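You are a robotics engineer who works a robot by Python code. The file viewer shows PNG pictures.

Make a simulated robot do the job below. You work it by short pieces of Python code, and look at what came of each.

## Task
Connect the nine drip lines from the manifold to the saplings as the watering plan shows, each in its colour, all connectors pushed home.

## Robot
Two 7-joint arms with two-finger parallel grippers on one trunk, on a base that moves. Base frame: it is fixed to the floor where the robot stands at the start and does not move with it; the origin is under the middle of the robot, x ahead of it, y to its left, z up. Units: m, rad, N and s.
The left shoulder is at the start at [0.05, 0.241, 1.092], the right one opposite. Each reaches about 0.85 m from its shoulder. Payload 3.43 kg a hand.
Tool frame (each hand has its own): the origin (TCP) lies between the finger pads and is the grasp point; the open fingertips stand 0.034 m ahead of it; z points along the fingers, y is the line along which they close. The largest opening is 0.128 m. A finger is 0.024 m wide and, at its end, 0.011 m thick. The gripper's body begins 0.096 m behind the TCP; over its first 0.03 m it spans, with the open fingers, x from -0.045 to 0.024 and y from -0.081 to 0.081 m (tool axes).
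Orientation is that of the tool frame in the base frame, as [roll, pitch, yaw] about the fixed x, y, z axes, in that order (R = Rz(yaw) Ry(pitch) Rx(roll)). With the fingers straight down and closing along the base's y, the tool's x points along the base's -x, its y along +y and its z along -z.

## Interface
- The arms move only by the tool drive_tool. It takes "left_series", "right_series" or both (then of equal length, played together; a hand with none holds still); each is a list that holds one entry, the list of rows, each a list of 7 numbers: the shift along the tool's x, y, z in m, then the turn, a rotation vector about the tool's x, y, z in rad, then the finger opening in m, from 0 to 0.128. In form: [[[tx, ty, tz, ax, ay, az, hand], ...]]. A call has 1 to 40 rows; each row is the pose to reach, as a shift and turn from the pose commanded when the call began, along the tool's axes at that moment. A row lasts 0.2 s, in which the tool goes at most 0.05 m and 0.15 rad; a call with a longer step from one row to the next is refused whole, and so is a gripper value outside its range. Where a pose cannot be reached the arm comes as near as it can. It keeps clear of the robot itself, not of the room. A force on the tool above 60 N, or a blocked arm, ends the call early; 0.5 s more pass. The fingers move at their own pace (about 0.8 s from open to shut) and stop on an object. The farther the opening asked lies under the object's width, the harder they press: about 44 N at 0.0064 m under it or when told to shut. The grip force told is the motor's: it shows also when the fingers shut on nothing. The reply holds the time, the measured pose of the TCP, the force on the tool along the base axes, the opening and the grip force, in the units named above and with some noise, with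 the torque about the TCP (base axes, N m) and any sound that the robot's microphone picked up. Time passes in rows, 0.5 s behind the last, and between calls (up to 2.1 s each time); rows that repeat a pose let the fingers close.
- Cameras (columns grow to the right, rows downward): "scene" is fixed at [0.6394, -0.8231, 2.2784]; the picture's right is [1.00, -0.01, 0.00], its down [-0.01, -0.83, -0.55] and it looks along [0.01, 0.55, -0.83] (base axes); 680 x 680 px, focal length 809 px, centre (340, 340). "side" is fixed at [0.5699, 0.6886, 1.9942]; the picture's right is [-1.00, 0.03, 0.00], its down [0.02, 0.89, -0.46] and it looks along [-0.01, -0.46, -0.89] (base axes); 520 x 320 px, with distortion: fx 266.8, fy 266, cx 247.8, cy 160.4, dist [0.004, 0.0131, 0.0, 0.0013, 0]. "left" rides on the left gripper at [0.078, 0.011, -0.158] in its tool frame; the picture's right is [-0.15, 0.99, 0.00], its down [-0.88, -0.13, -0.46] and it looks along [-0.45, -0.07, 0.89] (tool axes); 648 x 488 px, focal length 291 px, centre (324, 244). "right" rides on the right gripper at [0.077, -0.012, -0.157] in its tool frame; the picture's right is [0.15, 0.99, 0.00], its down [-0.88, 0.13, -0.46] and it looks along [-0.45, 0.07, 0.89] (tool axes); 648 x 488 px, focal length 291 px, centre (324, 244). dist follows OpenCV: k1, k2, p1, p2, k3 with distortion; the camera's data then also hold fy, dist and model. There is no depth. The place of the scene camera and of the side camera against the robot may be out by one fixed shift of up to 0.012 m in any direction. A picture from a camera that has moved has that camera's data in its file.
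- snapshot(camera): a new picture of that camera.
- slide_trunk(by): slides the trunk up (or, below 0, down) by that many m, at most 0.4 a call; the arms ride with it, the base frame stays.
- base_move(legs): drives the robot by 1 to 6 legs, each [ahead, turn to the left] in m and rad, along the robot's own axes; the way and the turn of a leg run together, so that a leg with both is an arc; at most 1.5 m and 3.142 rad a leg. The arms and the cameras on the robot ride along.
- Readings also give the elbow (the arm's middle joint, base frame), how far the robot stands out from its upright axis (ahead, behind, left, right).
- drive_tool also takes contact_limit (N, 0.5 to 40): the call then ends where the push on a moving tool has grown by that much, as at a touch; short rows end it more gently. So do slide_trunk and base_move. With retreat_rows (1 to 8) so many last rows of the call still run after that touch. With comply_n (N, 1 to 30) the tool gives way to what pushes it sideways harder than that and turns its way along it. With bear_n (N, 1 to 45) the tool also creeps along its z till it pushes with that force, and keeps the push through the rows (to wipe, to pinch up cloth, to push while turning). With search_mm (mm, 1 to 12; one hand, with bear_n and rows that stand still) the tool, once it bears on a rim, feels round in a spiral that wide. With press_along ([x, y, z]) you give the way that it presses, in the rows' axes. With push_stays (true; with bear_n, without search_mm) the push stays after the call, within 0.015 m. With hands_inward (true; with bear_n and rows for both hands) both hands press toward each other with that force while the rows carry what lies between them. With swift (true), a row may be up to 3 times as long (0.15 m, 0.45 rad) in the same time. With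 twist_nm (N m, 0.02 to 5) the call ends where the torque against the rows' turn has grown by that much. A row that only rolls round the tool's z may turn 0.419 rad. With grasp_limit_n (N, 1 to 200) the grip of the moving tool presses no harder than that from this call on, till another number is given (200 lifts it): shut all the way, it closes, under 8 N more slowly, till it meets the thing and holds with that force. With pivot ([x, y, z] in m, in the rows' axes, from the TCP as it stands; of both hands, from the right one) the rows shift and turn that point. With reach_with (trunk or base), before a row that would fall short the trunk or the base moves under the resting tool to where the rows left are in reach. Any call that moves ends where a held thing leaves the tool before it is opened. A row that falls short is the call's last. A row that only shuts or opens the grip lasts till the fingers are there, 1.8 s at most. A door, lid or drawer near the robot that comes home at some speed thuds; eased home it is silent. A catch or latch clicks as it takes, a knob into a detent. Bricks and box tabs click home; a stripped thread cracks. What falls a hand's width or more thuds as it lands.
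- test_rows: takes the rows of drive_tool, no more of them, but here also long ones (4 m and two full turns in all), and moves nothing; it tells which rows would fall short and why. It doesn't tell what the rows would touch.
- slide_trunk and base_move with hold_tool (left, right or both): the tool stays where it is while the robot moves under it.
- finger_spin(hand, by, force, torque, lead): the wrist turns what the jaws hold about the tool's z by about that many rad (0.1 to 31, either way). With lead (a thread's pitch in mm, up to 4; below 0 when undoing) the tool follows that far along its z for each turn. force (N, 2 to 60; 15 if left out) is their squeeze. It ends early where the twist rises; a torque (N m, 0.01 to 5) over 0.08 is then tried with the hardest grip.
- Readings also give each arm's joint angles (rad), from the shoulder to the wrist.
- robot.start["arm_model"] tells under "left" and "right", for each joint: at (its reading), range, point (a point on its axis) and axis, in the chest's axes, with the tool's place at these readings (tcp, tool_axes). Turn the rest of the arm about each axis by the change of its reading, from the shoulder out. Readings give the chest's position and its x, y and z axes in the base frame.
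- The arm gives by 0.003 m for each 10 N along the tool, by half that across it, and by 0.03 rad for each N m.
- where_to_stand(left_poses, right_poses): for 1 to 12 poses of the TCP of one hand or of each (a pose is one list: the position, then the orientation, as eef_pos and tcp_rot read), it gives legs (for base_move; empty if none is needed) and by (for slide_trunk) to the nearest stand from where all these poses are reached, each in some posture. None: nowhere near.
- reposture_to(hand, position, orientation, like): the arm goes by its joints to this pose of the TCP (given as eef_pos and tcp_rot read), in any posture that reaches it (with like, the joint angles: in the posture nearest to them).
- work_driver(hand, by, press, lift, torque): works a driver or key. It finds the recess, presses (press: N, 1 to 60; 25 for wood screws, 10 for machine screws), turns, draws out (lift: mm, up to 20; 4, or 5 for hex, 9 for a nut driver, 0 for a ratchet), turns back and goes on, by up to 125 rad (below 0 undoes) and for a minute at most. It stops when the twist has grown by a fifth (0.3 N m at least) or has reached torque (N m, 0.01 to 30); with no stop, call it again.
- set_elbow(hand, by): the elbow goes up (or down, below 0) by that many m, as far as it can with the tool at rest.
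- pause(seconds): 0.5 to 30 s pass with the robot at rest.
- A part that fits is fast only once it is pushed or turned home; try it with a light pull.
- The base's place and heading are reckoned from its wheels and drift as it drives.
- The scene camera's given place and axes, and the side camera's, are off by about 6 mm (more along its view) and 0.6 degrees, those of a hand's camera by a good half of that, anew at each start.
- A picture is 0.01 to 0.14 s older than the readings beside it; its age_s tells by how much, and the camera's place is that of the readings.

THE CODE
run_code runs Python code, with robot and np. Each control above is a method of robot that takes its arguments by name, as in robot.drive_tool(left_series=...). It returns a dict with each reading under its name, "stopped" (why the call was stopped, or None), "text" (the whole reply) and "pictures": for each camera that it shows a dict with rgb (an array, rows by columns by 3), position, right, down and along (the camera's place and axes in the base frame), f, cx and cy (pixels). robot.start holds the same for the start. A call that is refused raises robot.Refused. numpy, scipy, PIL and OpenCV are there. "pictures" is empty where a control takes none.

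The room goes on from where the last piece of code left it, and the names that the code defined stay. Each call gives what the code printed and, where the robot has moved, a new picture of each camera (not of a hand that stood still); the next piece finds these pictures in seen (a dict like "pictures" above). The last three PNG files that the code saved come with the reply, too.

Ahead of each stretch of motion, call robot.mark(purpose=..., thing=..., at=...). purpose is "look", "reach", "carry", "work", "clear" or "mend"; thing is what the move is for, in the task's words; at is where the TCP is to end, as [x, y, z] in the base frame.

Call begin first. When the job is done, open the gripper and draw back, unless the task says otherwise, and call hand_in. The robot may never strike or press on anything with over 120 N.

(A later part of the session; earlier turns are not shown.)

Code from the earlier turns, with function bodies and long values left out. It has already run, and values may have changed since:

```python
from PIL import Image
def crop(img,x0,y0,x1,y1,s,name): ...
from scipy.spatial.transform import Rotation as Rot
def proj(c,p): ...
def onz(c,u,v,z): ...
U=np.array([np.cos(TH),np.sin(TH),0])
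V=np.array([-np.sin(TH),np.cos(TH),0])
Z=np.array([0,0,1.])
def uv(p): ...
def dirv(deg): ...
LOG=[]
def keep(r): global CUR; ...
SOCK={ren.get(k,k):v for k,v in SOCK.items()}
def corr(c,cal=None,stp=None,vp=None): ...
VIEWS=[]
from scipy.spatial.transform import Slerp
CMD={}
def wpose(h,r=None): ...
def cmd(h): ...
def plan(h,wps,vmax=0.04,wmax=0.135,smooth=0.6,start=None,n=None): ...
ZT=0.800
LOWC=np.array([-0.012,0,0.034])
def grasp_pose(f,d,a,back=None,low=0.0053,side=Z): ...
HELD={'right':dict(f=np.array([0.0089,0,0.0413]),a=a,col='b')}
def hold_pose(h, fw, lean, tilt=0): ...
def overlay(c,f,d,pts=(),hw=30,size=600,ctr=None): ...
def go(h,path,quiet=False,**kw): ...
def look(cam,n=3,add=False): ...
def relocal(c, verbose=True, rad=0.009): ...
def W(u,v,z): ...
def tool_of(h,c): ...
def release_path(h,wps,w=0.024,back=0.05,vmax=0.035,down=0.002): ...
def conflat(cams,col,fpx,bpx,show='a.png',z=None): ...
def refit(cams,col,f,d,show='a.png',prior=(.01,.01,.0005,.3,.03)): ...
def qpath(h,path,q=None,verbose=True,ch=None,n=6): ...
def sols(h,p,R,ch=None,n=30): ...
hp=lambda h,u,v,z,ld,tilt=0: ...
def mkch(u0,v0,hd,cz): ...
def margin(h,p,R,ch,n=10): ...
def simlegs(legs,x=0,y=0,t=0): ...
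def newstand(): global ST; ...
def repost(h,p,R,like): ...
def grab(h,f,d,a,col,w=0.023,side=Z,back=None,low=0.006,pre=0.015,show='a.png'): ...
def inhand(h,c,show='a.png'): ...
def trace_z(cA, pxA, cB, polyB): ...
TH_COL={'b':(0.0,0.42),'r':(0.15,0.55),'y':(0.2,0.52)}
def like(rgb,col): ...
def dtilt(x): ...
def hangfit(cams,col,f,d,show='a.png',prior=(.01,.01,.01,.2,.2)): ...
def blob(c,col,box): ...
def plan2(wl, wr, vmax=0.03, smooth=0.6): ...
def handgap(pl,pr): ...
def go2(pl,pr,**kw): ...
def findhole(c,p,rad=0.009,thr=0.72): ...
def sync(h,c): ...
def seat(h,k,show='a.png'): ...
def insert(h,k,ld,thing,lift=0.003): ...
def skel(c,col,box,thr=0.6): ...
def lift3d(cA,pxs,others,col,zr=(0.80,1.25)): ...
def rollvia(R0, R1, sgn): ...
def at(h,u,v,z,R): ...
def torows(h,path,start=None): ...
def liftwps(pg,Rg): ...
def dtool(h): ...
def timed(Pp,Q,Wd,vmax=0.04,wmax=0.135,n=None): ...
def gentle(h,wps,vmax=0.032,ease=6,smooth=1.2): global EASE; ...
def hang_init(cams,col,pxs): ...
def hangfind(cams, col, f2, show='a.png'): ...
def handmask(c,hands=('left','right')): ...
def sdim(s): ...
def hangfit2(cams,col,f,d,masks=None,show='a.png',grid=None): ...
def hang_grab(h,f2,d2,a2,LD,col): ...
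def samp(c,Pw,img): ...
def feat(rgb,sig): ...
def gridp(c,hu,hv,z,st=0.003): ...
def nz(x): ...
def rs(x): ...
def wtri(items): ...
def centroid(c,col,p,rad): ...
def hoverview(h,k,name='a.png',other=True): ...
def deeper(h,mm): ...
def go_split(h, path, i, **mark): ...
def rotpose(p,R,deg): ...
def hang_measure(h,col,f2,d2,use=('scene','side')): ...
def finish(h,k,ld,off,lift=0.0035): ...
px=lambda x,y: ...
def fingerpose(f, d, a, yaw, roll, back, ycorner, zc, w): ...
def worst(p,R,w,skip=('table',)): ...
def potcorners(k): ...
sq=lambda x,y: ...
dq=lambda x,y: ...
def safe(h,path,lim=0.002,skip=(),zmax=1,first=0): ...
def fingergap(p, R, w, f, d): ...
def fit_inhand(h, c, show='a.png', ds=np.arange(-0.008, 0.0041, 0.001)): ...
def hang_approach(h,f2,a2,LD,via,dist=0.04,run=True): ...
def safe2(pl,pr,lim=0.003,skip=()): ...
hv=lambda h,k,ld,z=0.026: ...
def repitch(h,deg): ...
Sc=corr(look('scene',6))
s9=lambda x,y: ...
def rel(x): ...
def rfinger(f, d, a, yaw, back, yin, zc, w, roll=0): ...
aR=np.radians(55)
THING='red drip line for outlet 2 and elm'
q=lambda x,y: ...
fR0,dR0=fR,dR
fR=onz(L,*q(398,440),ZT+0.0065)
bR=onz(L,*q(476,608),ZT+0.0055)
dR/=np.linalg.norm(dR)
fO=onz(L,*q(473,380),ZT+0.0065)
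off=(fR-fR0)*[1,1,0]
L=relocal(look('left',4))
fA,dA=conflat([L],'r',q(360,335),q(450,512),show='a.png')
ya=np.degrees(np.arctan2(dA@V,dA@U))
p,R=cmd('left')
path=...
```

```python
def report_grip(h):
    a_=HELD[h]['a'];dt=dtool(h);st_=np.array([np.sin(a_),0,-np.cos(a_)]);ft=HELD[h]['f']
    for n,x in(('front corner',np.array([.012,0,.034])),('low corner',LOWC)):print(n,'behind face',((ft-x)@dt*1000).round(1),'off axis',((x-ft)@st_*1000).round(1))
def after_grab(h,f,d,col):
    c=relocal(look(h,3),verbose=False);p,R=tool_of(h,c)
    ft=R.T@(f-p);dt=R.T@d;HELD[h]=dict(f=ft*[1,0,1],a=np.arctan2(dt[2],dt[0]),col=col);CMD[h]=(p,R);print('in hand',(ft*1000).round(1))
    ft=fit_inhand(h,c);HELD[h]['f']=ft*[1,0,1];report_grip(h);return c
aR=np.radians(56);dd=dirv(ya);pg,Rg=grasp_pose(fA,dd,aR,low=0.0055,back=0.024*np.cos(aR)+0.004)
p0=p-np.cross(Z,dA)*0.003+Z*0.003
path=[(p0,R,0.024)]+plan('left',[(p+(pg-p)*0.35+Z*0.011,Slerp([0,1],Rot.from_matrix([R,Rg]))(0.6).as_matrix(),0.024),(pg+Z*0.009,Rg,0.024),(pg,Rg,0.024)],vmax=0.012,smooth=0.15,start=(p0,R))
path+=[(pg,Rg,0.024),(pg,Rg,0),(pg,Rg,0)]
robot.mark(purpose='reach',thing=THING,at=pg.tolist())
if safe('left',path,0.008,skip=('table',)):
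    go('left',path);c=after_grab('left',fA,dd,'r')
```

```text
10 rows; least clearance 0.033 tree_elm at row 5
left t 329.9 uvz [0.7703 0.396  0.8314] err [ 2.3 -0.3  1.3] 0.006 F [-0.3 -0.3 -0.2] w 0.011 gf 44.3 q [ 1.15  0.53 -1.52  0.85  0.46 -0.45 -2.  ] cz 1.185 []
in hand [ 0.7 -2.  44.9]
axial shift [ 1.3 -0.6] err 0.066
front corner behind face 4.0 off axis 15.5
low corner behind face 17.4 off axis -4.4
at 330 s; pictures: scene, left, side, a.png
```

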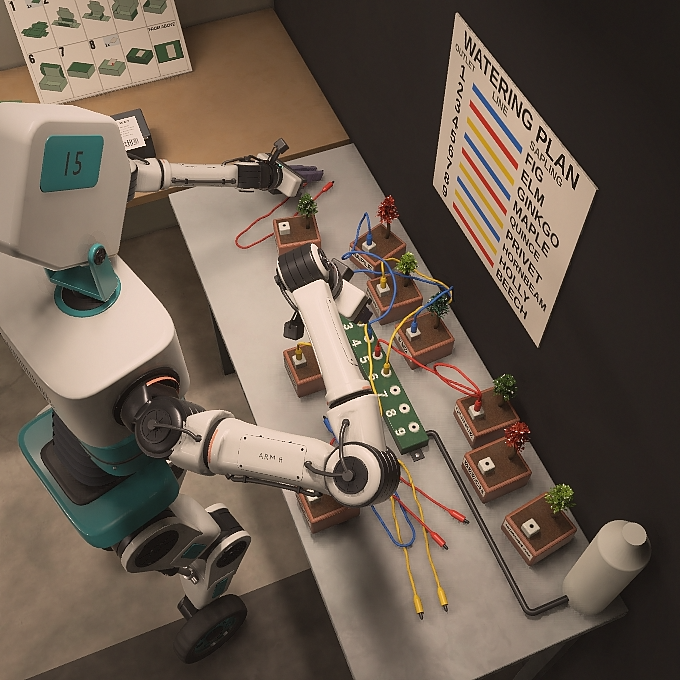

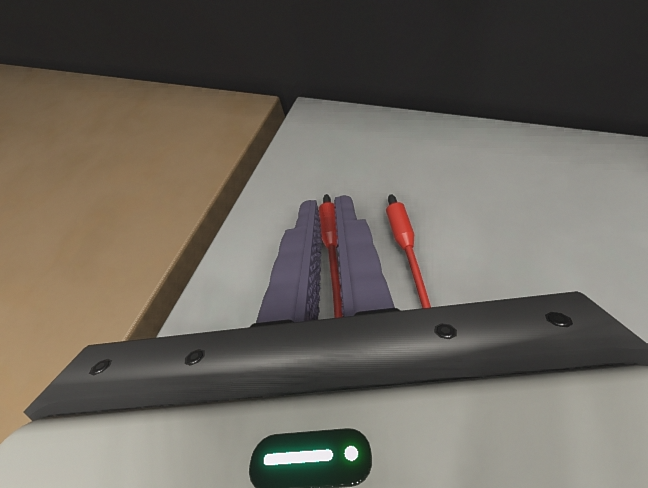

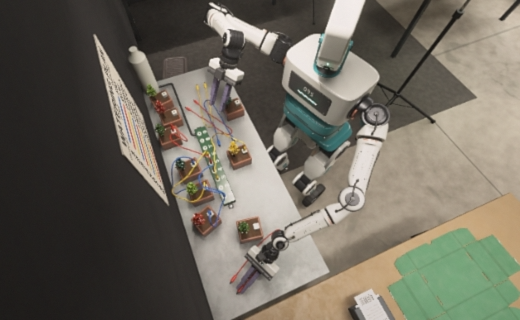

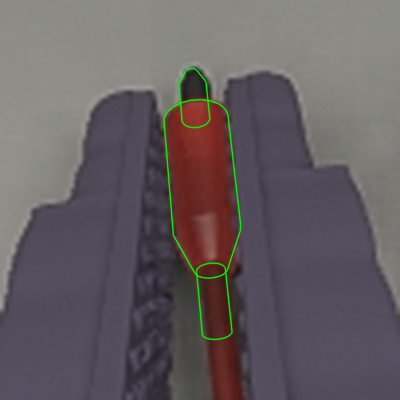

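```python
p,R=cmd('left');R3=hp('left',0,0,0,100,0)[1];sl=Slerp([0,1],Rot.from_matrix([R,R3]))
wps=[(p+Z*0.06-U*0.02,sl(0.08).as_matrix(),0),at('left',0.66,0.38,1.0,sl(0.55).as_matrix()),hp('left',0.55,0.30,1.15,98,-3),hp('left',0.52,0.17,1.33,108,-14),hp('left',0.535,0.07,1.42,112,-20)]
path=gentle('left',wps,vmax=0.03)
qpath('left',path);handgap(path,[(*cmd('right'),0)]*len(path))
robot.mark(purpose='carry',thing=THING+': lift it until it hangs free',at=path[-1][0].tolist())
if safe('left',path,skip=('table',)): go('left',path)
```

```text
[[ 0.    1.16  0.54 -1.53  0.86  0.48 -0.46 -2.    0.    0.07]
 [ 6.    1.39  0.72 -1.47  1.16  1.03 -0.95 -2.13  0.    0.16]
 [12.    1.67  0.71 -1.32  0.91  1.58 -1.64 -1.99  0.    0.24]
 [19.    2.01  0.76 -1.59  0.77  2.33 -1.98 -1.4   0.    0.24]
 [25.    2.11  0.75 -1.26  0.99  2.42 -1.89 -0.81  0.    0.23]
 [32.    2.13  0.56 -1.    0.97  2.3  -1.81 -0.5   0.    0.2 ]] maxerr 0.0 minclear 0.072
hand gap 0.289 tcp dist [0.73 0.72 0.7  0.68 0.65 0.64 0.62 0.6  0.58 0.56 0.53 0.51 0.49 0.48 0.46 0.46 0.46]
33 rows; least clearance 0.030 tree_elm at row 1
left t 337.0 uvz [0.518  0.1063 1.4474] err [-3.4  2.6 -0.7] 0.006 F [ 0.1  0.3 -0.3] w 0.011 gf 44.0 q [ 2.24  0.63 -1.26  1.01  2.48 -1.72 -0.57] cz 1.1869 []
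at 337 s; pictures: scene, left, side
```

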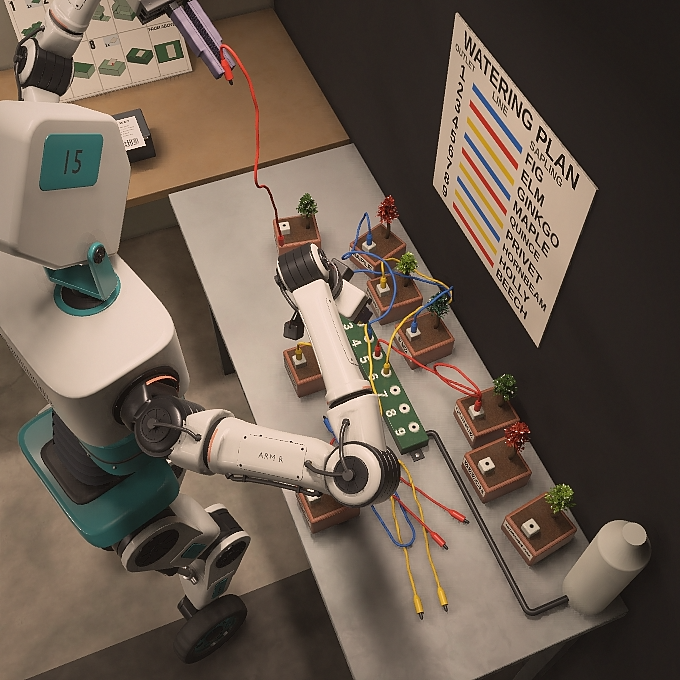

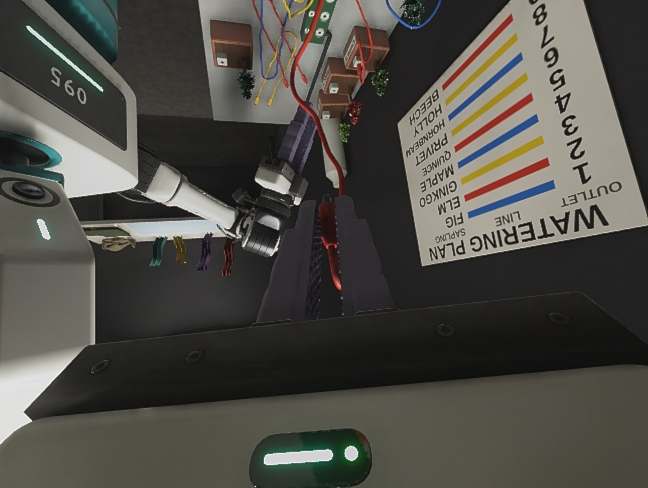

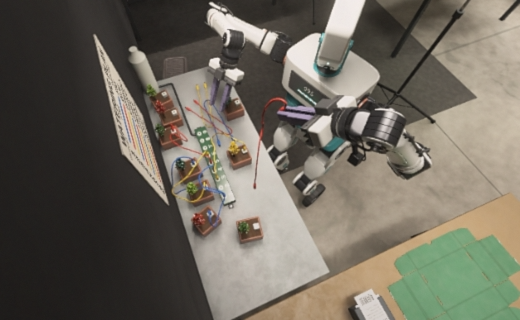

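```python
Sc=corr(look('scene',3));Sd=corr(look('side',3));Rr=relocal(look('right',3))
crop(Sc['rgb'],245,215,305,275,8,'a.png');crop(Sd['rgb'],238,160,278,205,12,'b.png');crop(Rr['rgb'],450,100,648,300,4,'c.png')
```

```text
relocal right 6 [ 0.2 -0.5  0.6 -0.2 -0.9 -0.7] res 0.05
at 341 s; pictures: a.png, b.png, c.png
```

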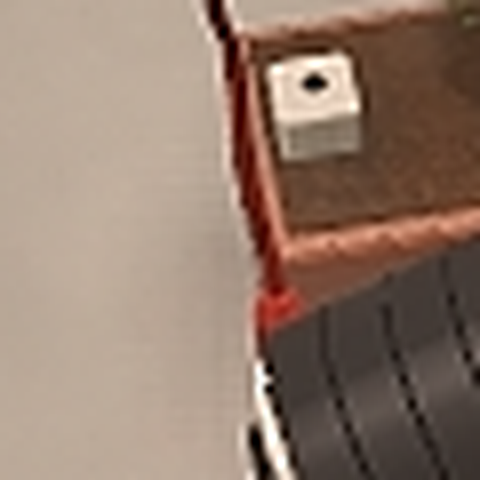

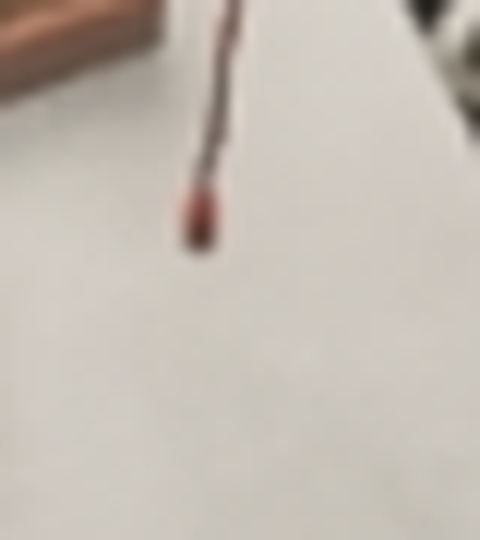

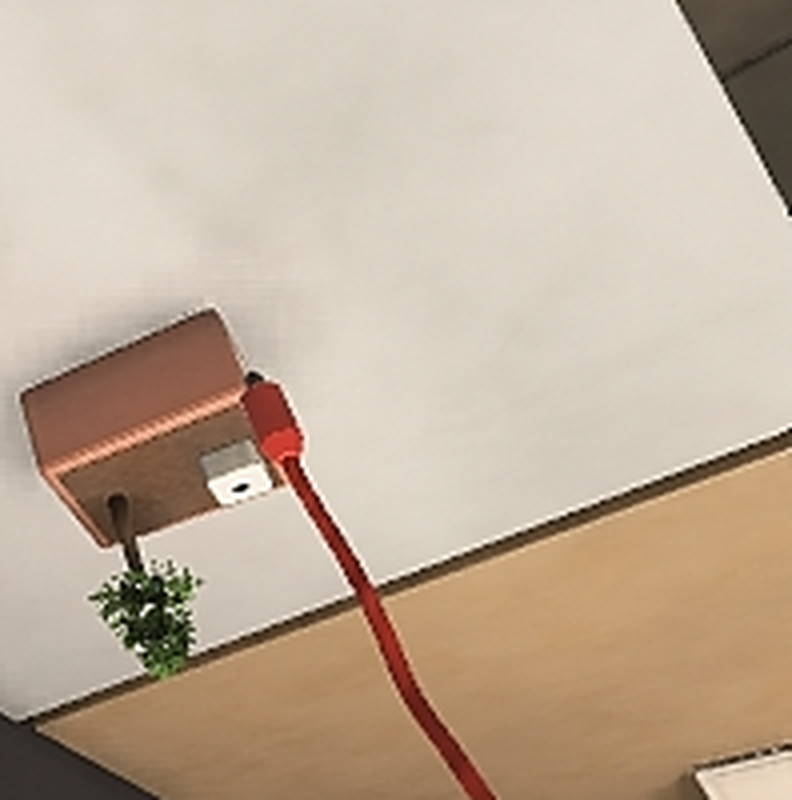

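```python
m,e=wtri([(Rr,(450+272/4-.38,100+420/4-.38),.0006),(Sd,(238+200/12-.46,160+218/12-.46),.002)]);print(uv(m),e,proj(Sc,m+Z*0.013))
f2=m-Z*0.0155;a2=np.radians(58);LD=225
hang_approach('right',f2,a2,LD,via=Z*0.06)
```

```text
[0.5792 0.0495 0.9779] [array([-0.1,  0. ]), array([ 0.2, -0. ])] [278.9256 252.8446]
[[ 0.    2.07  1.04 -1.46  2.22 -1.45  1.58 -2.14  0.    0.1 ]
 [ 3.    2.04  0.78 -1.53  2.27 -1.57  1.46 -1.9   0.    0.07]
 [ 6.    2.    0.47 -1.61  2.21 -1.7   1.38 -1.7   0.    0.07]
 [10.    1.86  0.29 -1.76  2.08 -1.94  1.23 -1.69  0.    0.09]] maxerr 0.0 minclear 0.066
hand gap 0.206 tcp dist [0.45 0.42 0.41 0.4  0.42 0.45]
11 rows; least clearance 0.065 tree_ginkgo at row 5
right t 343.1 uvz [0.5377 0.0041 1.0069] err [ 0.4 -3.6  0.3] 0.006 F [ 0.1 -1.3 -0.2] w 0.0402 gf 0.0 q [ 1.8   0.3  -1.7   2.09 -1.97  1.3  -1.7 ] cz 1.1864 []
at 343 s; pictures: scene, right, side
```

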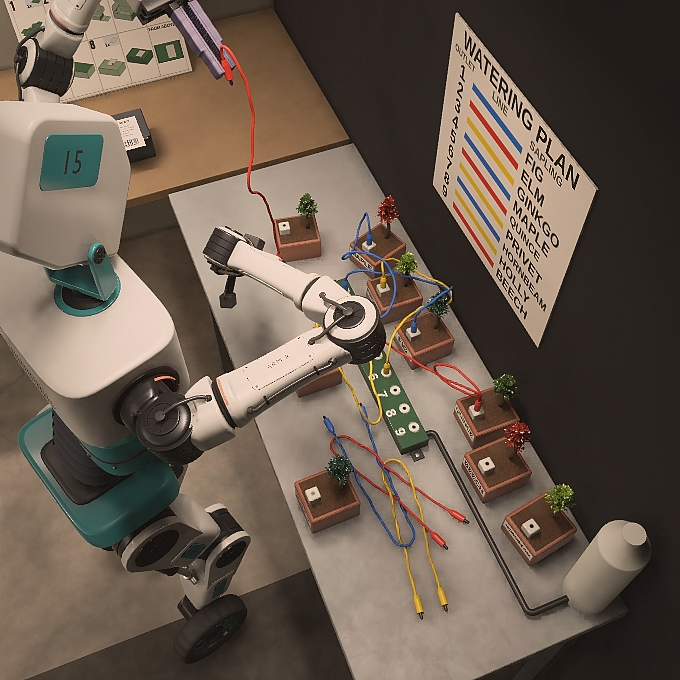

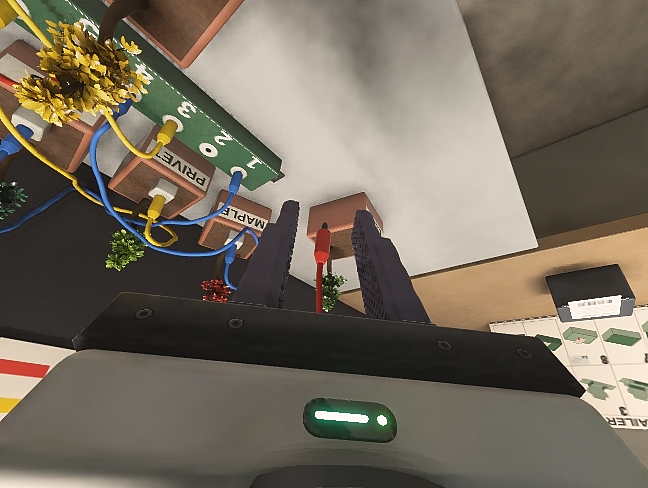

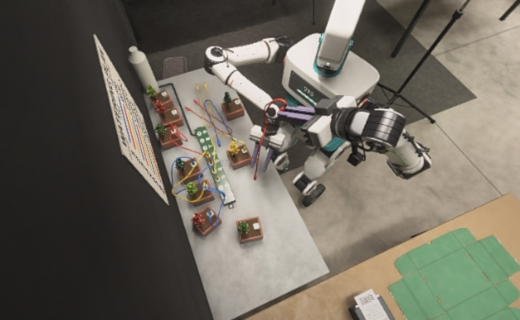

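```python
print(TH_COL);old=TH_COL['r'] if isinstance(TH_COL,dict) else None
TH_COL['r']=(0.36,0.54)
f2n,d2=hang_measure('right','r',f2,-Z,use=('side',))
f2m,d2m=hang_measure('right','r',f2n,d2,use=('side',))
Sc=corr(look('scene',5));Image.fromarray(overlay(Sc,f2m,d2m,hw=16,size=500)).save('a.png')
```

```text
{'b': (0.0, 0.42), 'r': (0.2, 0.55), 'y': (0.2, 0.52)}
relocal right 1 [-0.   0.1  0.   0.3  0.   0.2] res 0.01
f [0.5781 0.0495 0.9613] d [-0.0199  0.0114 -0.9997] scale 0.995 err 0.015
f [0.5755 0.0465 0.9637] [array([-0.,  0.]), array([0.1, 0. ])]
relocal right 1 [-0.   0.1  0.   0.3  0.   0.2] res 0.01
f [0.5771 0.0485 0.9623] d [-0.0229  0.0089 -0.9997] scale 0.988 err 0.016
f [0.5755 0.0466 0.9637] [array([-0.,  0.]), array([0.1, 0. ])]
at 343 s; pictures: b.png, a.png
```

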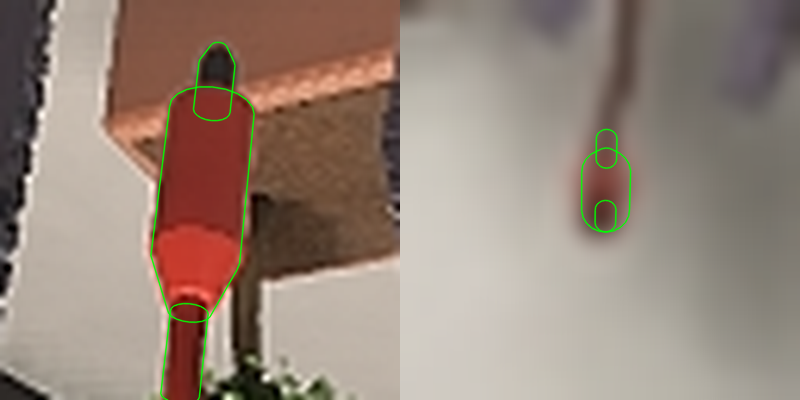

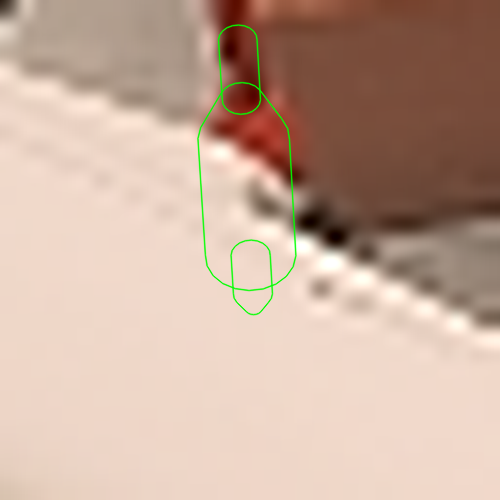

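```python
f2g=W(0.5778,0.0492,0.9616);d2g=d2m
r=hang_grab('right',f2g,d2g,a2,LD,'r');report_grip('right')
```

```text
right t 345.4 uvz [0.5657 0.0364 0.9998] err [ 0.6  1.1 -0.2] 0.008 F [0.  0.3 0. ] w 0.0112 gf 44.0 q [ 1.76  0.26 -1.71  1.92 -1.96  1.23 -1.83] cz 1.1864 []
relocal right 1 [-0.3  0.2 -0.2  0.1  0.7  0.5] res 0.03
in hand [ 4.3586 -1.4738 42.467 ] 58.1
front corner behind face 3.1 off axis 11.0
low corner behind face 15.8 off axis -9.4
at 345 s; pictures: scene, right, side, a.png
```

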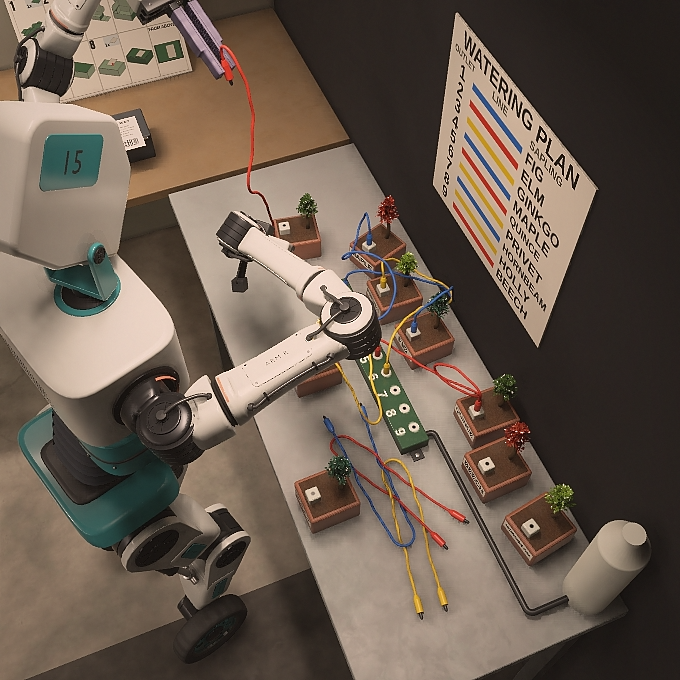

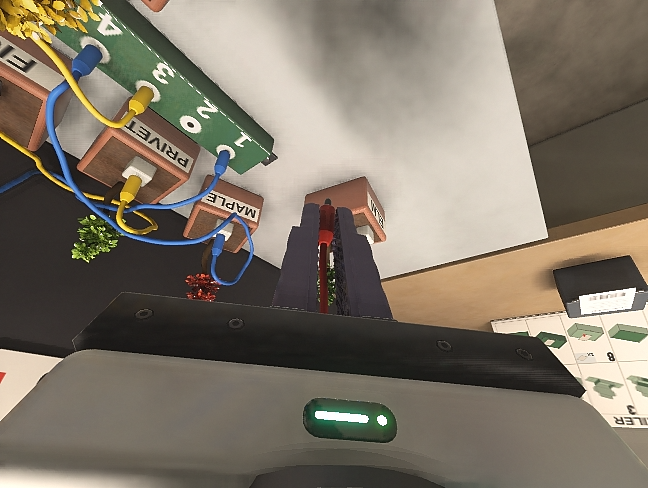

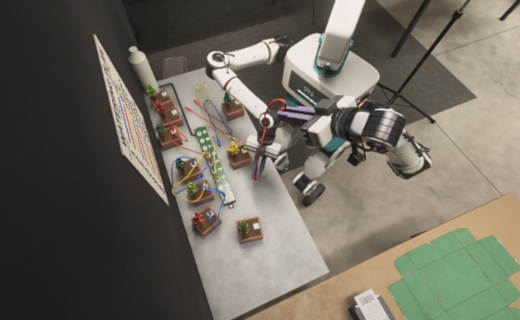

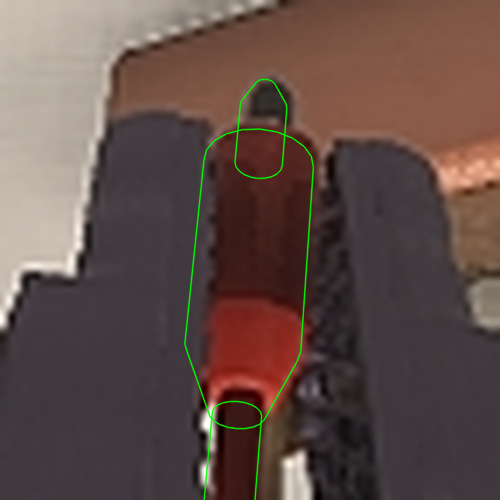

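```python
repitch('right',3)
for ld in(160,165,170,175):
    p,R=hold_pose('right',SOCK['m2'],ld);print(ld,worst(p,R,0.012,('manifold',)),worst(p,R,0.022,('manifold',)))
LD=168
wr=[hp('right',0.64,0.03,0.98,195),hp('right',0.70,-0.018,0.93,LD),hv('right','m2',LD)]
wl=[hp('left',0.59,0.16,1.30,112,-12),hp('left',0.66,0.23,1.16,110,-3),hp('left',0.67,0.24,1.11,110,0)]
pl,pr=plan2(wl,wr,vmax=0.026)
if safe2(pl,pr):
    robot.mark(purpose='carry',thing='red drip line to outlet 2',at=pr[-1][0].tolist())
    go2(pl,pr);c,Sc,co=hoverview('right','m2')
```

```text
160 0.016 plug_m1 [-0.009  0.017 -0.014] 0.011 plug_m1 [-0.009  0.022 -0.014]
165 0.018 plug_m1 [-0.009  0.017 -0.014] 0.013 plug_m1 [-0.009  0.022 -0.014]
170 0.019 plug_m1 [-0.009  0.017 -0.014] 0.014 plug_m1 [-0.009  0.021  0.001]
175 0.012 tree_ginkgo [ 0.02  -0.076 -0.125] 0.012 tree_ginkgo [ 0.02  -0.076 -0.125]
left 17 rows; least 0.147 tree_elm at 16; last 0.147 tree_elm
[[ 0.    2.2   0.61 -1.2   0.98  2.43 -1.75 -0.58  0.    0.2 ]
 [ 4.    2.04  0.63 -1.14  0.93  2.26 -1.84 -0.74  0.    0.22]
 [ 8.    1.94  0.59 -1.19  0.79  2.14 -1.87 -0.97  0.    0.22]
 [12.    1.86  0.46 -1.27  0.5   2.01 -1.88 -1.27  0.    0.2 ]
 [16.    1.78  0.41 -1.28  0.41  1.92 -1.84 -1.38  0.    0.2 ]] maxerr 0.0 minclear 0.197
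right 17 rows; least 0.020 plug_m1 at 16; last 0.020 plug_m1
[[ 0.    1.77  0.25 -1.71  1.9  -1.94  1.24 -1.8   0.    0.13]
 [ 4.    1.83  0.16 -1.74  1.74 -1.86  1.36 -1.59  0.    0.15]
 [ 8.    1.84  0.11 -1.81  1.59 -1.81  1.43 -1.41  0.    0.15]
 [12.    1.78  0.09 -1.88  1.46 -1.81  1.45 -1.25  0.    0.15]
 [16.    1.64  0.07 -1.94  1.36 -1.93  1.38 -1.21  0.    0.09]] maxerr 0.0 minclear 0.089
hand gap 0.145 tcp dist [0.45 0.41 0.38 0.36 0.35 0.35 0.36 0.37 0.38]
connector distance [0.45 0.41 0.38 0.35 0.34 0.34 0.34 0.36 0.37]
left t 349.3 uvz [0.659  0.2661 1.1479] err [-2.6  3.  -1. ] F [-0.2 -0.8 -0.6] w 0.011 q [ 1.82  0.44 -1.46  0.44  2.09 -1.8  -1.4 ]
right t 349.3 uvz [ 0.7007 -0.0199  0.896 ] err [ 1.9 -0.6  0. ] F [0.1 0.4 0. ] w 0.0112 q [ 1.59  0.09 -1.87  1.36 -1.99  1.42 -1.23]
[]
right 2 {'m2': (-0.2, 1.9), 'm7': (1.0, 1.9)}
relocal right 2 [-1.2 -0.2 -0.3 -0.3  1.5 -1. ] res 0.05
f-sock [ 1.0991 -0.8839 26.3326] dir [-0.001   0.0028 -1.    ]
relocal left 3 [-0.3 -0.1 -0.   0.1  0.3  0.2] res 0.15
at 349 s; pictures: scene, right, left, side, a.png
```

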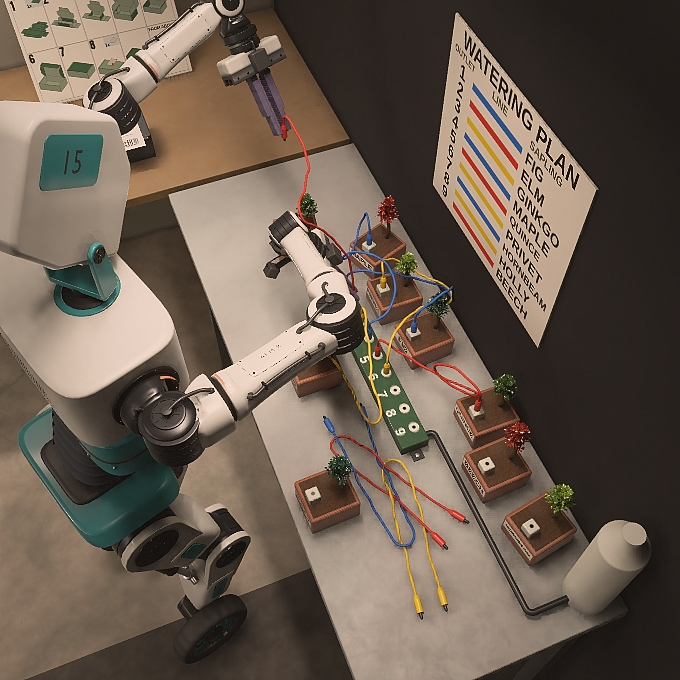

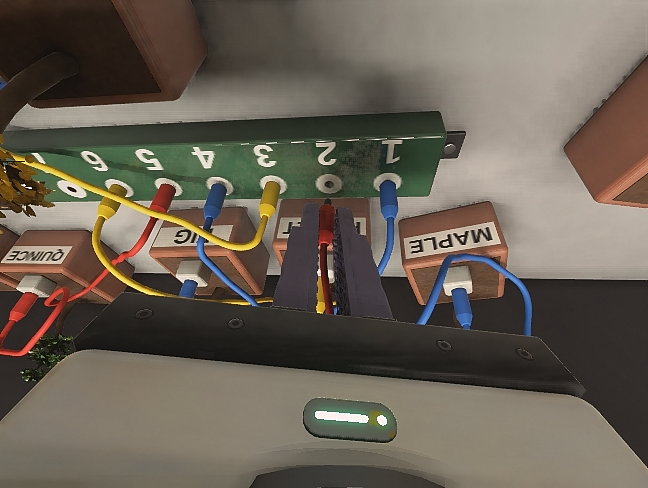

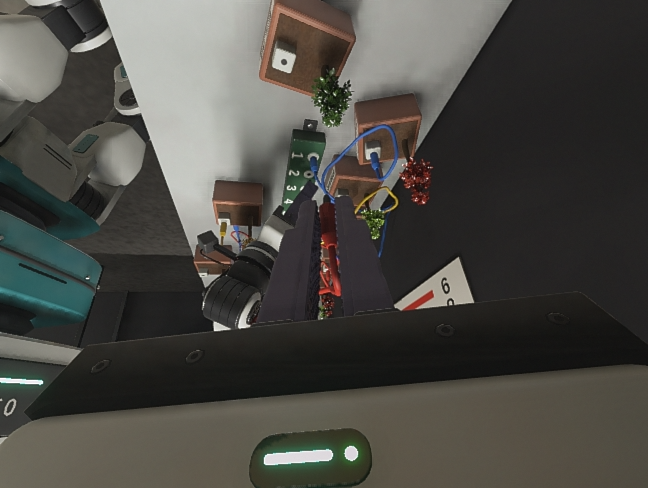

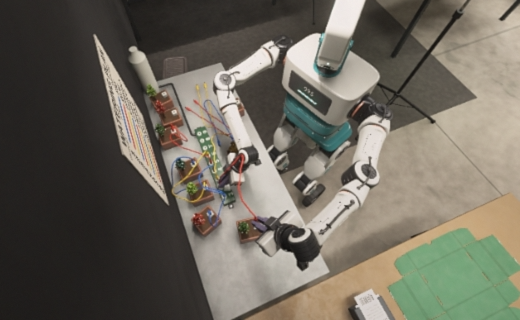

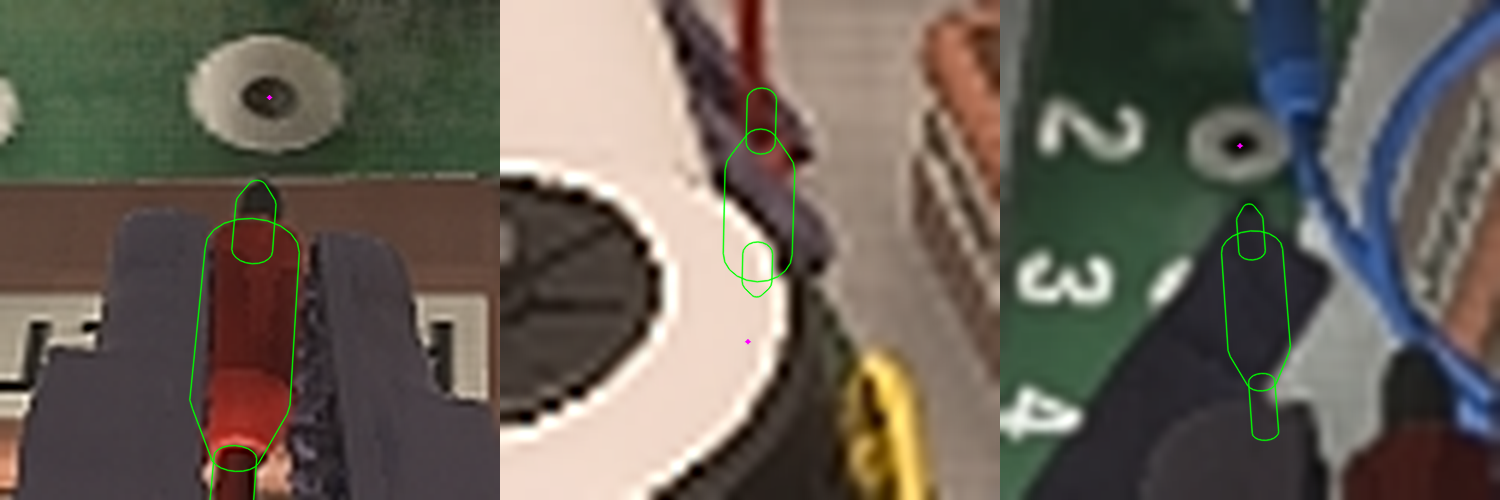

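```python
HELD['right']['f'][1]=0.0004
insert('right','m2',168,'red drip line connector into outlet 2')
```

```text
right t 351.2 uvz [ 0.6988 -0.0203  0.876 ] err [ 0.1 -0.7  1. ] 0.003 F [ 1.7 -0.3  1.9] w 0.0112 gf 44.5 q [ 1.56  0.08 -1.9   1.34 -2.01  1.4  -1.22] cz 1.1865 []
right t 353.9 uvz [ 0.6996 -0.0205  0.8681] err [ 0.9 -0.9 -4.9] 0.004 F [ 3.9  2.  -5.7] w 0.0112 gf 43.5 q [ 1.55  0.08 -1.9   1.34 -2.02  1.39 -1.22] cz 1.1868 ['heard: snap']
seated
at 354 s; pictures: scene, right, side
```

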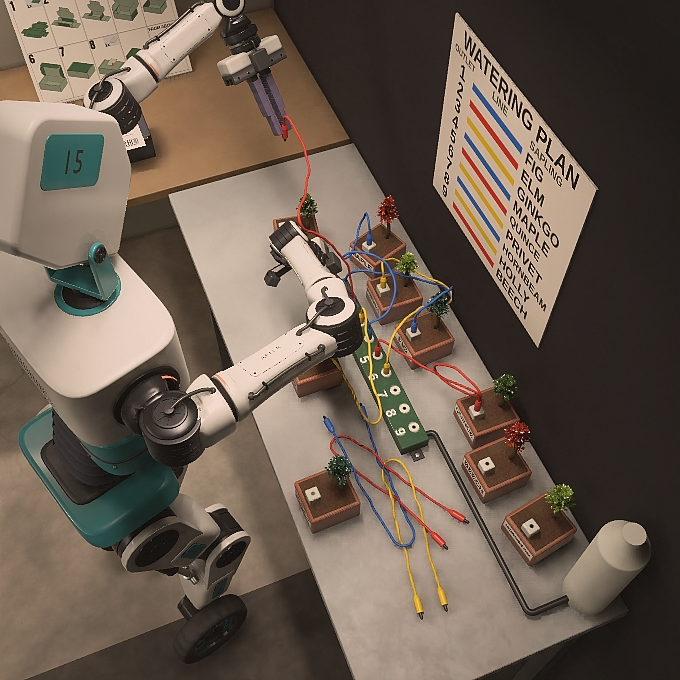

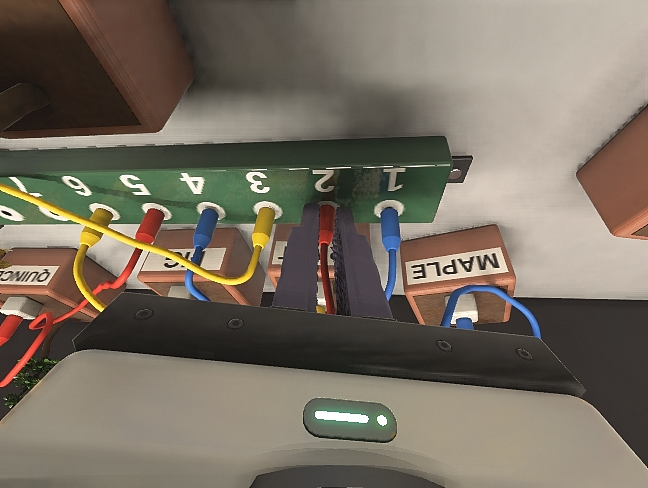

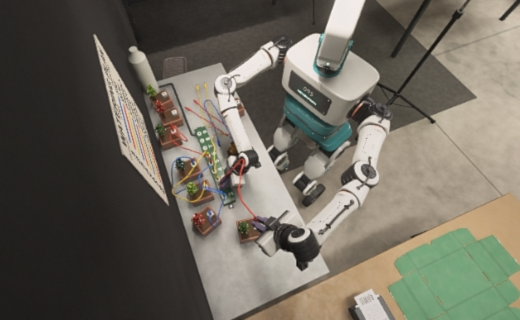

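```python
p,R=cmd('right')
wps=[(p-R[:,2]*0.10+Z*0.05,R,0.03),(*hp('right',0.64,-0.06,1.10,180)[:2],0.035),(*hp('right',0.62,-0.23,1.13,208)[:2],0.04)]
path=release_path('right',wps,w=0.022,back=0.045,down=0.0035)
qpath('right',path,n=4)
robot.mark(purpose='clear',thing='red drip line at outlet 2',at=path[-1][0].tolist())
if safe('right',path,skip=('plug_m2','manifold')):
    go('right',path)
    LD=150
    path=plan('left',[hp('left',0.625,0.23,1.04,138),hp('left',0.633,0.216,0.96,LD),hv('left','elm',LD)],vmax=0.026);qpath('left',path,n=4)
    robot.mark(purpose='carry',thing='red drip line to the elm',at=path[-1][0].tolist())
    if safe('left',path): go('left',path);c,Sc,co=hoverview('left','elm')
```

```text
[[ 0.    1.55  0.08 -1.9   1.34 -2.02  1.39 -1.22  0.    0.06]
 [ 5.    1.77  0.08 -1.81  1.5  -1.83  1.55 -1.18  0.    0.16]
 [10.    2.13  0.33 -1.71  1.79 -1.54  1.59 -1.41  0.    0.12]
 [16.    2.22  1.06 -1.55  2.21 -1.4   1.57 -2.12  0.    0.09]] maxerr 0.0 minclear 0.063
17 rows; least clearance 0.014 plug_m1 at row 0
right t 358.2 uvz [ 0.6055 -0.2373  1.1666] err [-0.5  0.7 -2.7] 0.005 F [ 1.1 -0.4  0. ] w 0.0393 gf 0.1 q [ 2.    1.04 -1.31  2.22 -1.45  1.68 -2.09] cz 1.1879 []
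[[ 0.    1.79  0.54 -1.43  0.65  2.07 -1.72 -1.25  0.    0.22]
 [ 3.    1.66  0.92 -1.4   1.4   1.94 -1.34 -0.65  0.    0.27]
 [ 6.    1.53  1.   -1.43  1.64  1.73 -1.11 -0.32  0.    0.26]
 [10.    1.36  0.97 -1.43  1.65  1.58 -0.96 -0.23  0.    0.21]] maxerr 0.0 minclear 0.206
11 rows; least clearance 0.021 tree_elm at row 10
left t 360.9 uvz [0.6171 0.2289 0.9457] err [-2.5  2.5  0.1] 0.005 F [-0.5  0.9 -0.2] w 0.011 gf 43.3 q [ 1.59  0.98 -1.75  1.65  1.71 -0.82 -0.26] cz 1.1902 []
left 4 {'m7': (0.2, 0.3), 'm8': (0.0, 0.1), 'm9': (0.4, 0.5), 'elm': (0.8, 0.7)}
relocal left 4 [-0.3 -0.5 -0.4 -0.2  0.6  0.3] res 0.2
f-sock [-1.9742  2.6297 26.2065] dir [ 0.0034 -0.0004 -1.    ]
relocal right 5 [-0.4 -0.  -0.   0.7  1.7 -0.8] res 0.08
at 361 s; pictures: scene, right, left, side, a.png
```

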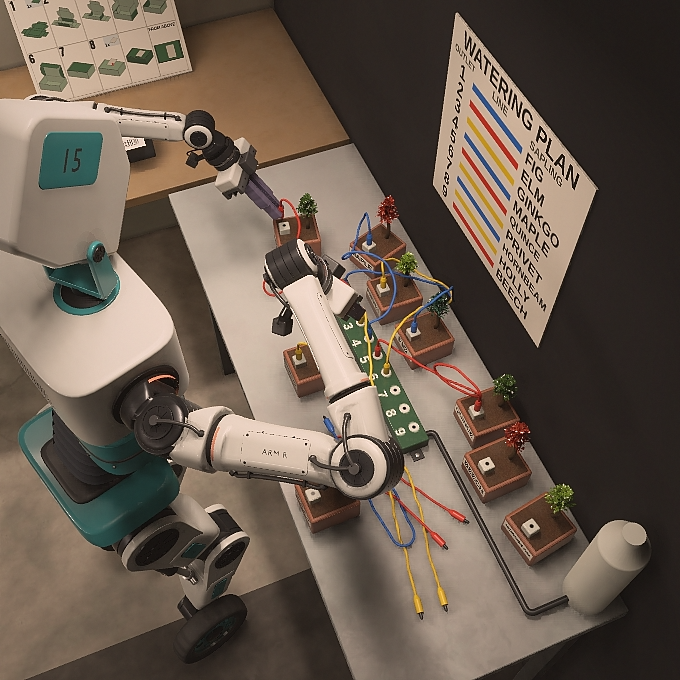

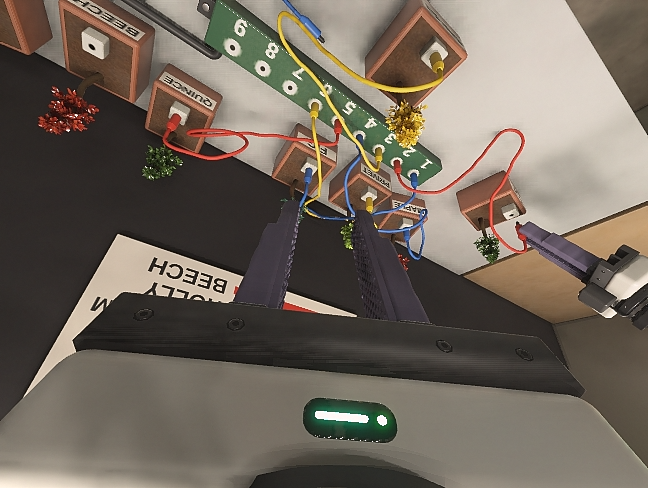

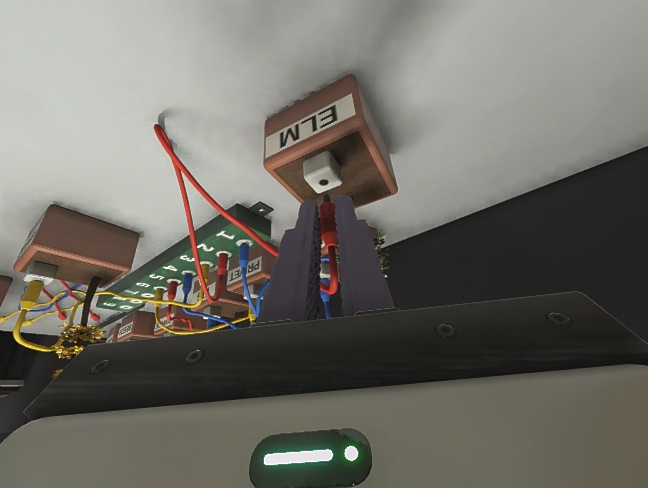

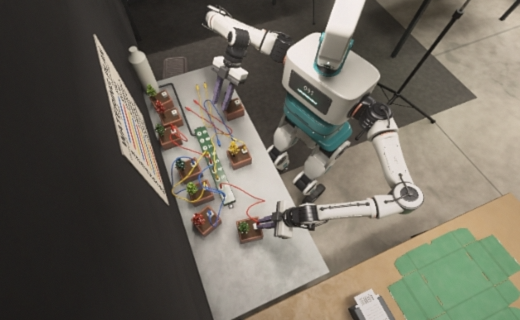

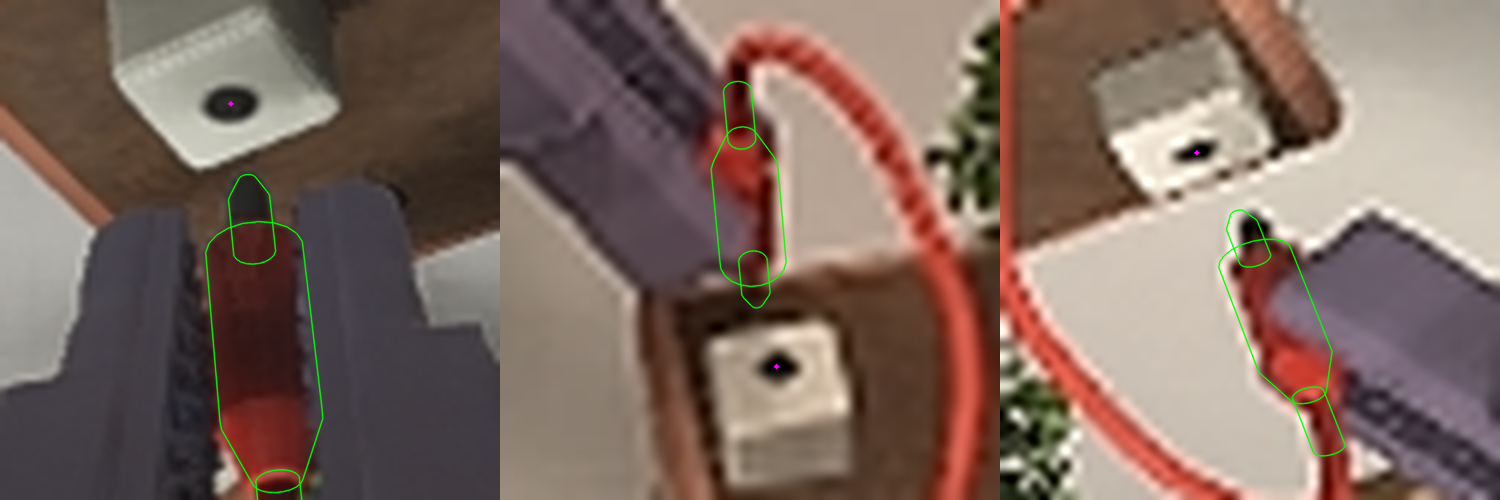

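```python
deeper('left',-1.1)
insert('left','elm',150,'red drip line connector into the elm')
```

```text
left t 362.9 uvz [0.6203 0.2251 0.9257] err [ 0.  -0.8  1.8] 0.009 F [2.3 1.5 2.3] w 0.011 gf 43.8 q [ 1.55  0.96 -1.76  1.65  1.67 -0.77 -0.23] cz 1.1902 []
left t 365.7 uvz [0.6212 0.2246 0.9195] err [ 0.9 -1.3 -2.4] 0.005 F [-0.2  0.4 -6. ] w 0.011 gf 44.2 q [ 1.53  0.96 -1.75  1.63  1.67 -0.78 -0.24] cz 1.1901 ['heard: snap']
seated
at 366 s; pictures: scene, left, side
```

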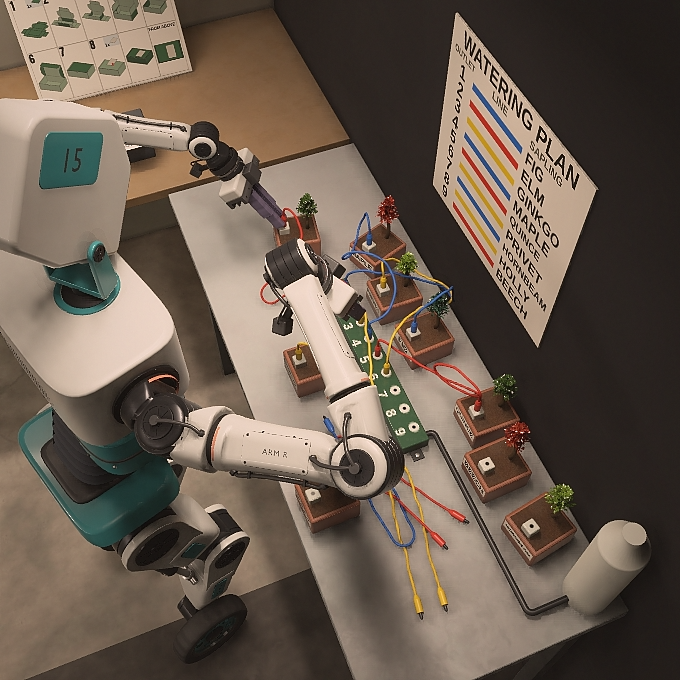

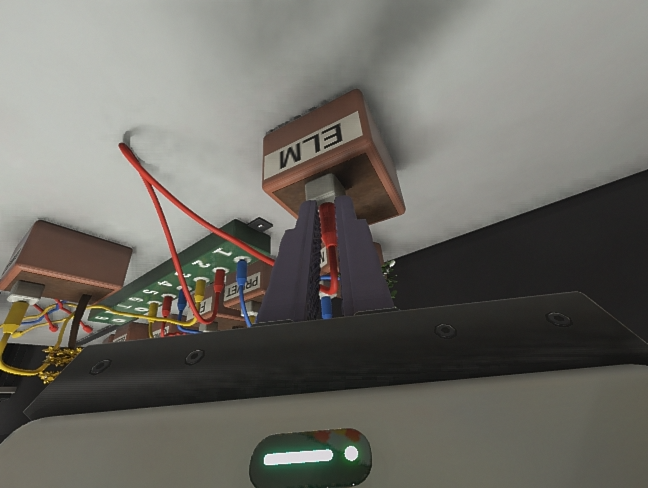

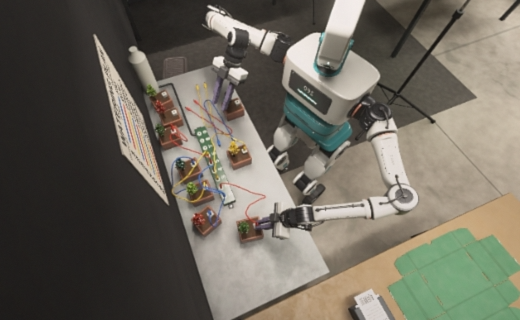

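```python
idx=[(i,r['time_s'],list(r['pictures'])) for i,r in enumerate(LOG) if r.get('pictures')]
print(len(LOG),idx[-12:])
print([(i,v['name'],v['st']) for i,v in enumerate(VIEWS)])
print(CUR['text'][-900:])
```

```text
103 []
[(0, 'scene', 0), (1, 'left', 0), (2, 'right', 0), (3, 'right', 1), (4, 'left', 1), (5, 'right', 1), (6, 'right', 1), (7, 'right', 1), (8, 'right', 1), (9, 'right', 1), (10, 'right', 1), (11, 'right', 1), (12, 'right', 1), (13, 'right', 2), (14, 'left', 2), (15, 'left', 2), (16, 'right', 2), (17, 'left', 2), (18, 'right', 2), (19, 'left', 2), (20, 'right', 2), (21, 'left', 2), (22, 'right', 2), (23, 'left', 2), (24, 'right', 2), (25, 'right', 2), (26, 'left', 2), (27, 'left', 2), (28, 'right', 3), (29, 'left', 3), (30, 'left', 3), (31, 'right', 3), (32, 'left', 3), (33, 'right', 3), (34, 'right', 3), (35, 'left', 3)]
7, 0.01, -5.68]
left_ft_torque: [-0.04, 0.09, 0.02]
left_gripper_width: 0.011
left_finger_force: 44.2
left_joint angles: [1.532, 0.956, -1.754, 1.632, 1.67, -0.78, -0.239]
left_elbow: [0.0712, 0.4228, 1.1787]
right_eef_pos: [0.6485, -0.0017, 1.1666]
right_tcp_rot: [-3.139, 0.507, -2.275]
right_contact_force: [0.6, 0.2, 0.4]
right_mean force: [0.04, -0.2, -0.07]
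right_ft_torque: [0.01, -0.02, 0.0]
right_gripper_width: 0.0393
right_finger_force: 0.1
right_joint angles: [1.993, 1.045, -1.314, 2.229, -1.459, 1.676, -2.091]
right_elbow: [0.6789, -0.3488, 1.2638]
left joints allow a turn about the tool's z of: [2.618, -3.316]
trunk travel left (down, up): [-0.359, 0.043]
robot x, y, heading: [0.2002, -0.0991, 0.707]
stands out: [0.603, 0.28, 0.549, 0.562]
chest position: [0.1988, -0.1007, 1.1901]
chest axes: [[0.7599, 0.65, -0.0006], [-0.65, 0.7599, -0.0002], [0.0003, 0.0005, 1.0]]
heard: snap
at 366 s; pictures: none, as the robot has not moved
```

```python
pts=[W(0.648,-0.244,.806),W(0.58,-0.695,.806),W(0.739,-0.563,.806),W(0.55,-0.30,.806)]
for i,v in enumerate(VIEWS):
    cc=corr(v);P=np.array([proj(cc,p_) for p_ in pts]);dep=[(p_-cc['position'])@cc['along'] for p_ in pts]
    if min(dep)>0 and (P>0).all() and (P[:,0]<v['rgb'].shape[1]).all() and (P[:,1]<v['rgb'].shape[0]).all(): print(i,v['name'],uv(cc['position']).round(2),P.round().tolist())
crop(VIEWS[0]['rgb'],290,390,490,630,5,'a.png')
```

```text
0 scene [ 0.3  -0.99  2.27] [[363.0, 403.0], [425.0, 623.0], [472.0, 524.0], [328.0, 441.0]]
1 left [0.46 0.34 1.4 ] [[163.0, 290.0], [26.0, 336.0], [104.0, 355.0], [117.0, 270.0]]
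2 right [ 0.21 -0.08  1.43] [[301.0, 294.0], [131.0, 305.0], [202.0, 340.0], [269.0, 267.0]]
3 right [ 0.37 -0.05  1.43] [[224.0, 217.0], [4.0, 161.0], [88.0, 237.0], [196.0, 171.0]]
17 left [0.7  0.1  1.29] [[260.0, 81.0], [259.0, 215.0], [310.0, 188.0], [212.0, 109.0]]
19 left [0.71 0.02 0.97] [[271.0, 212.0], [291.0, 308.0], [355.0, 287.0], [205.0, 244.0]]
21 left [0.59 0.2  1.2 ] [[337.0, 251.0], [306.0, 345.0], [361.0, 324.0], [291.0, 269.0]]
29 left [0.41 0.1  1.2 ] [[368.0, 155.0], [282.0, 256.0], [346.0, 241.0], [309.0, 167.0]]
30 left [0.68 0.05 0.99] [[246.0, 245.0], [226.0, 347.0], [298.0, 329.0], [167.0, 267.0]]
32 left [0.62 0.09 0.95] [[201.0, 230.0], [146.0, 304.0], [228.0, 292.0], [104.0, 240.0]]
at 366 s; pictures: a.png
```

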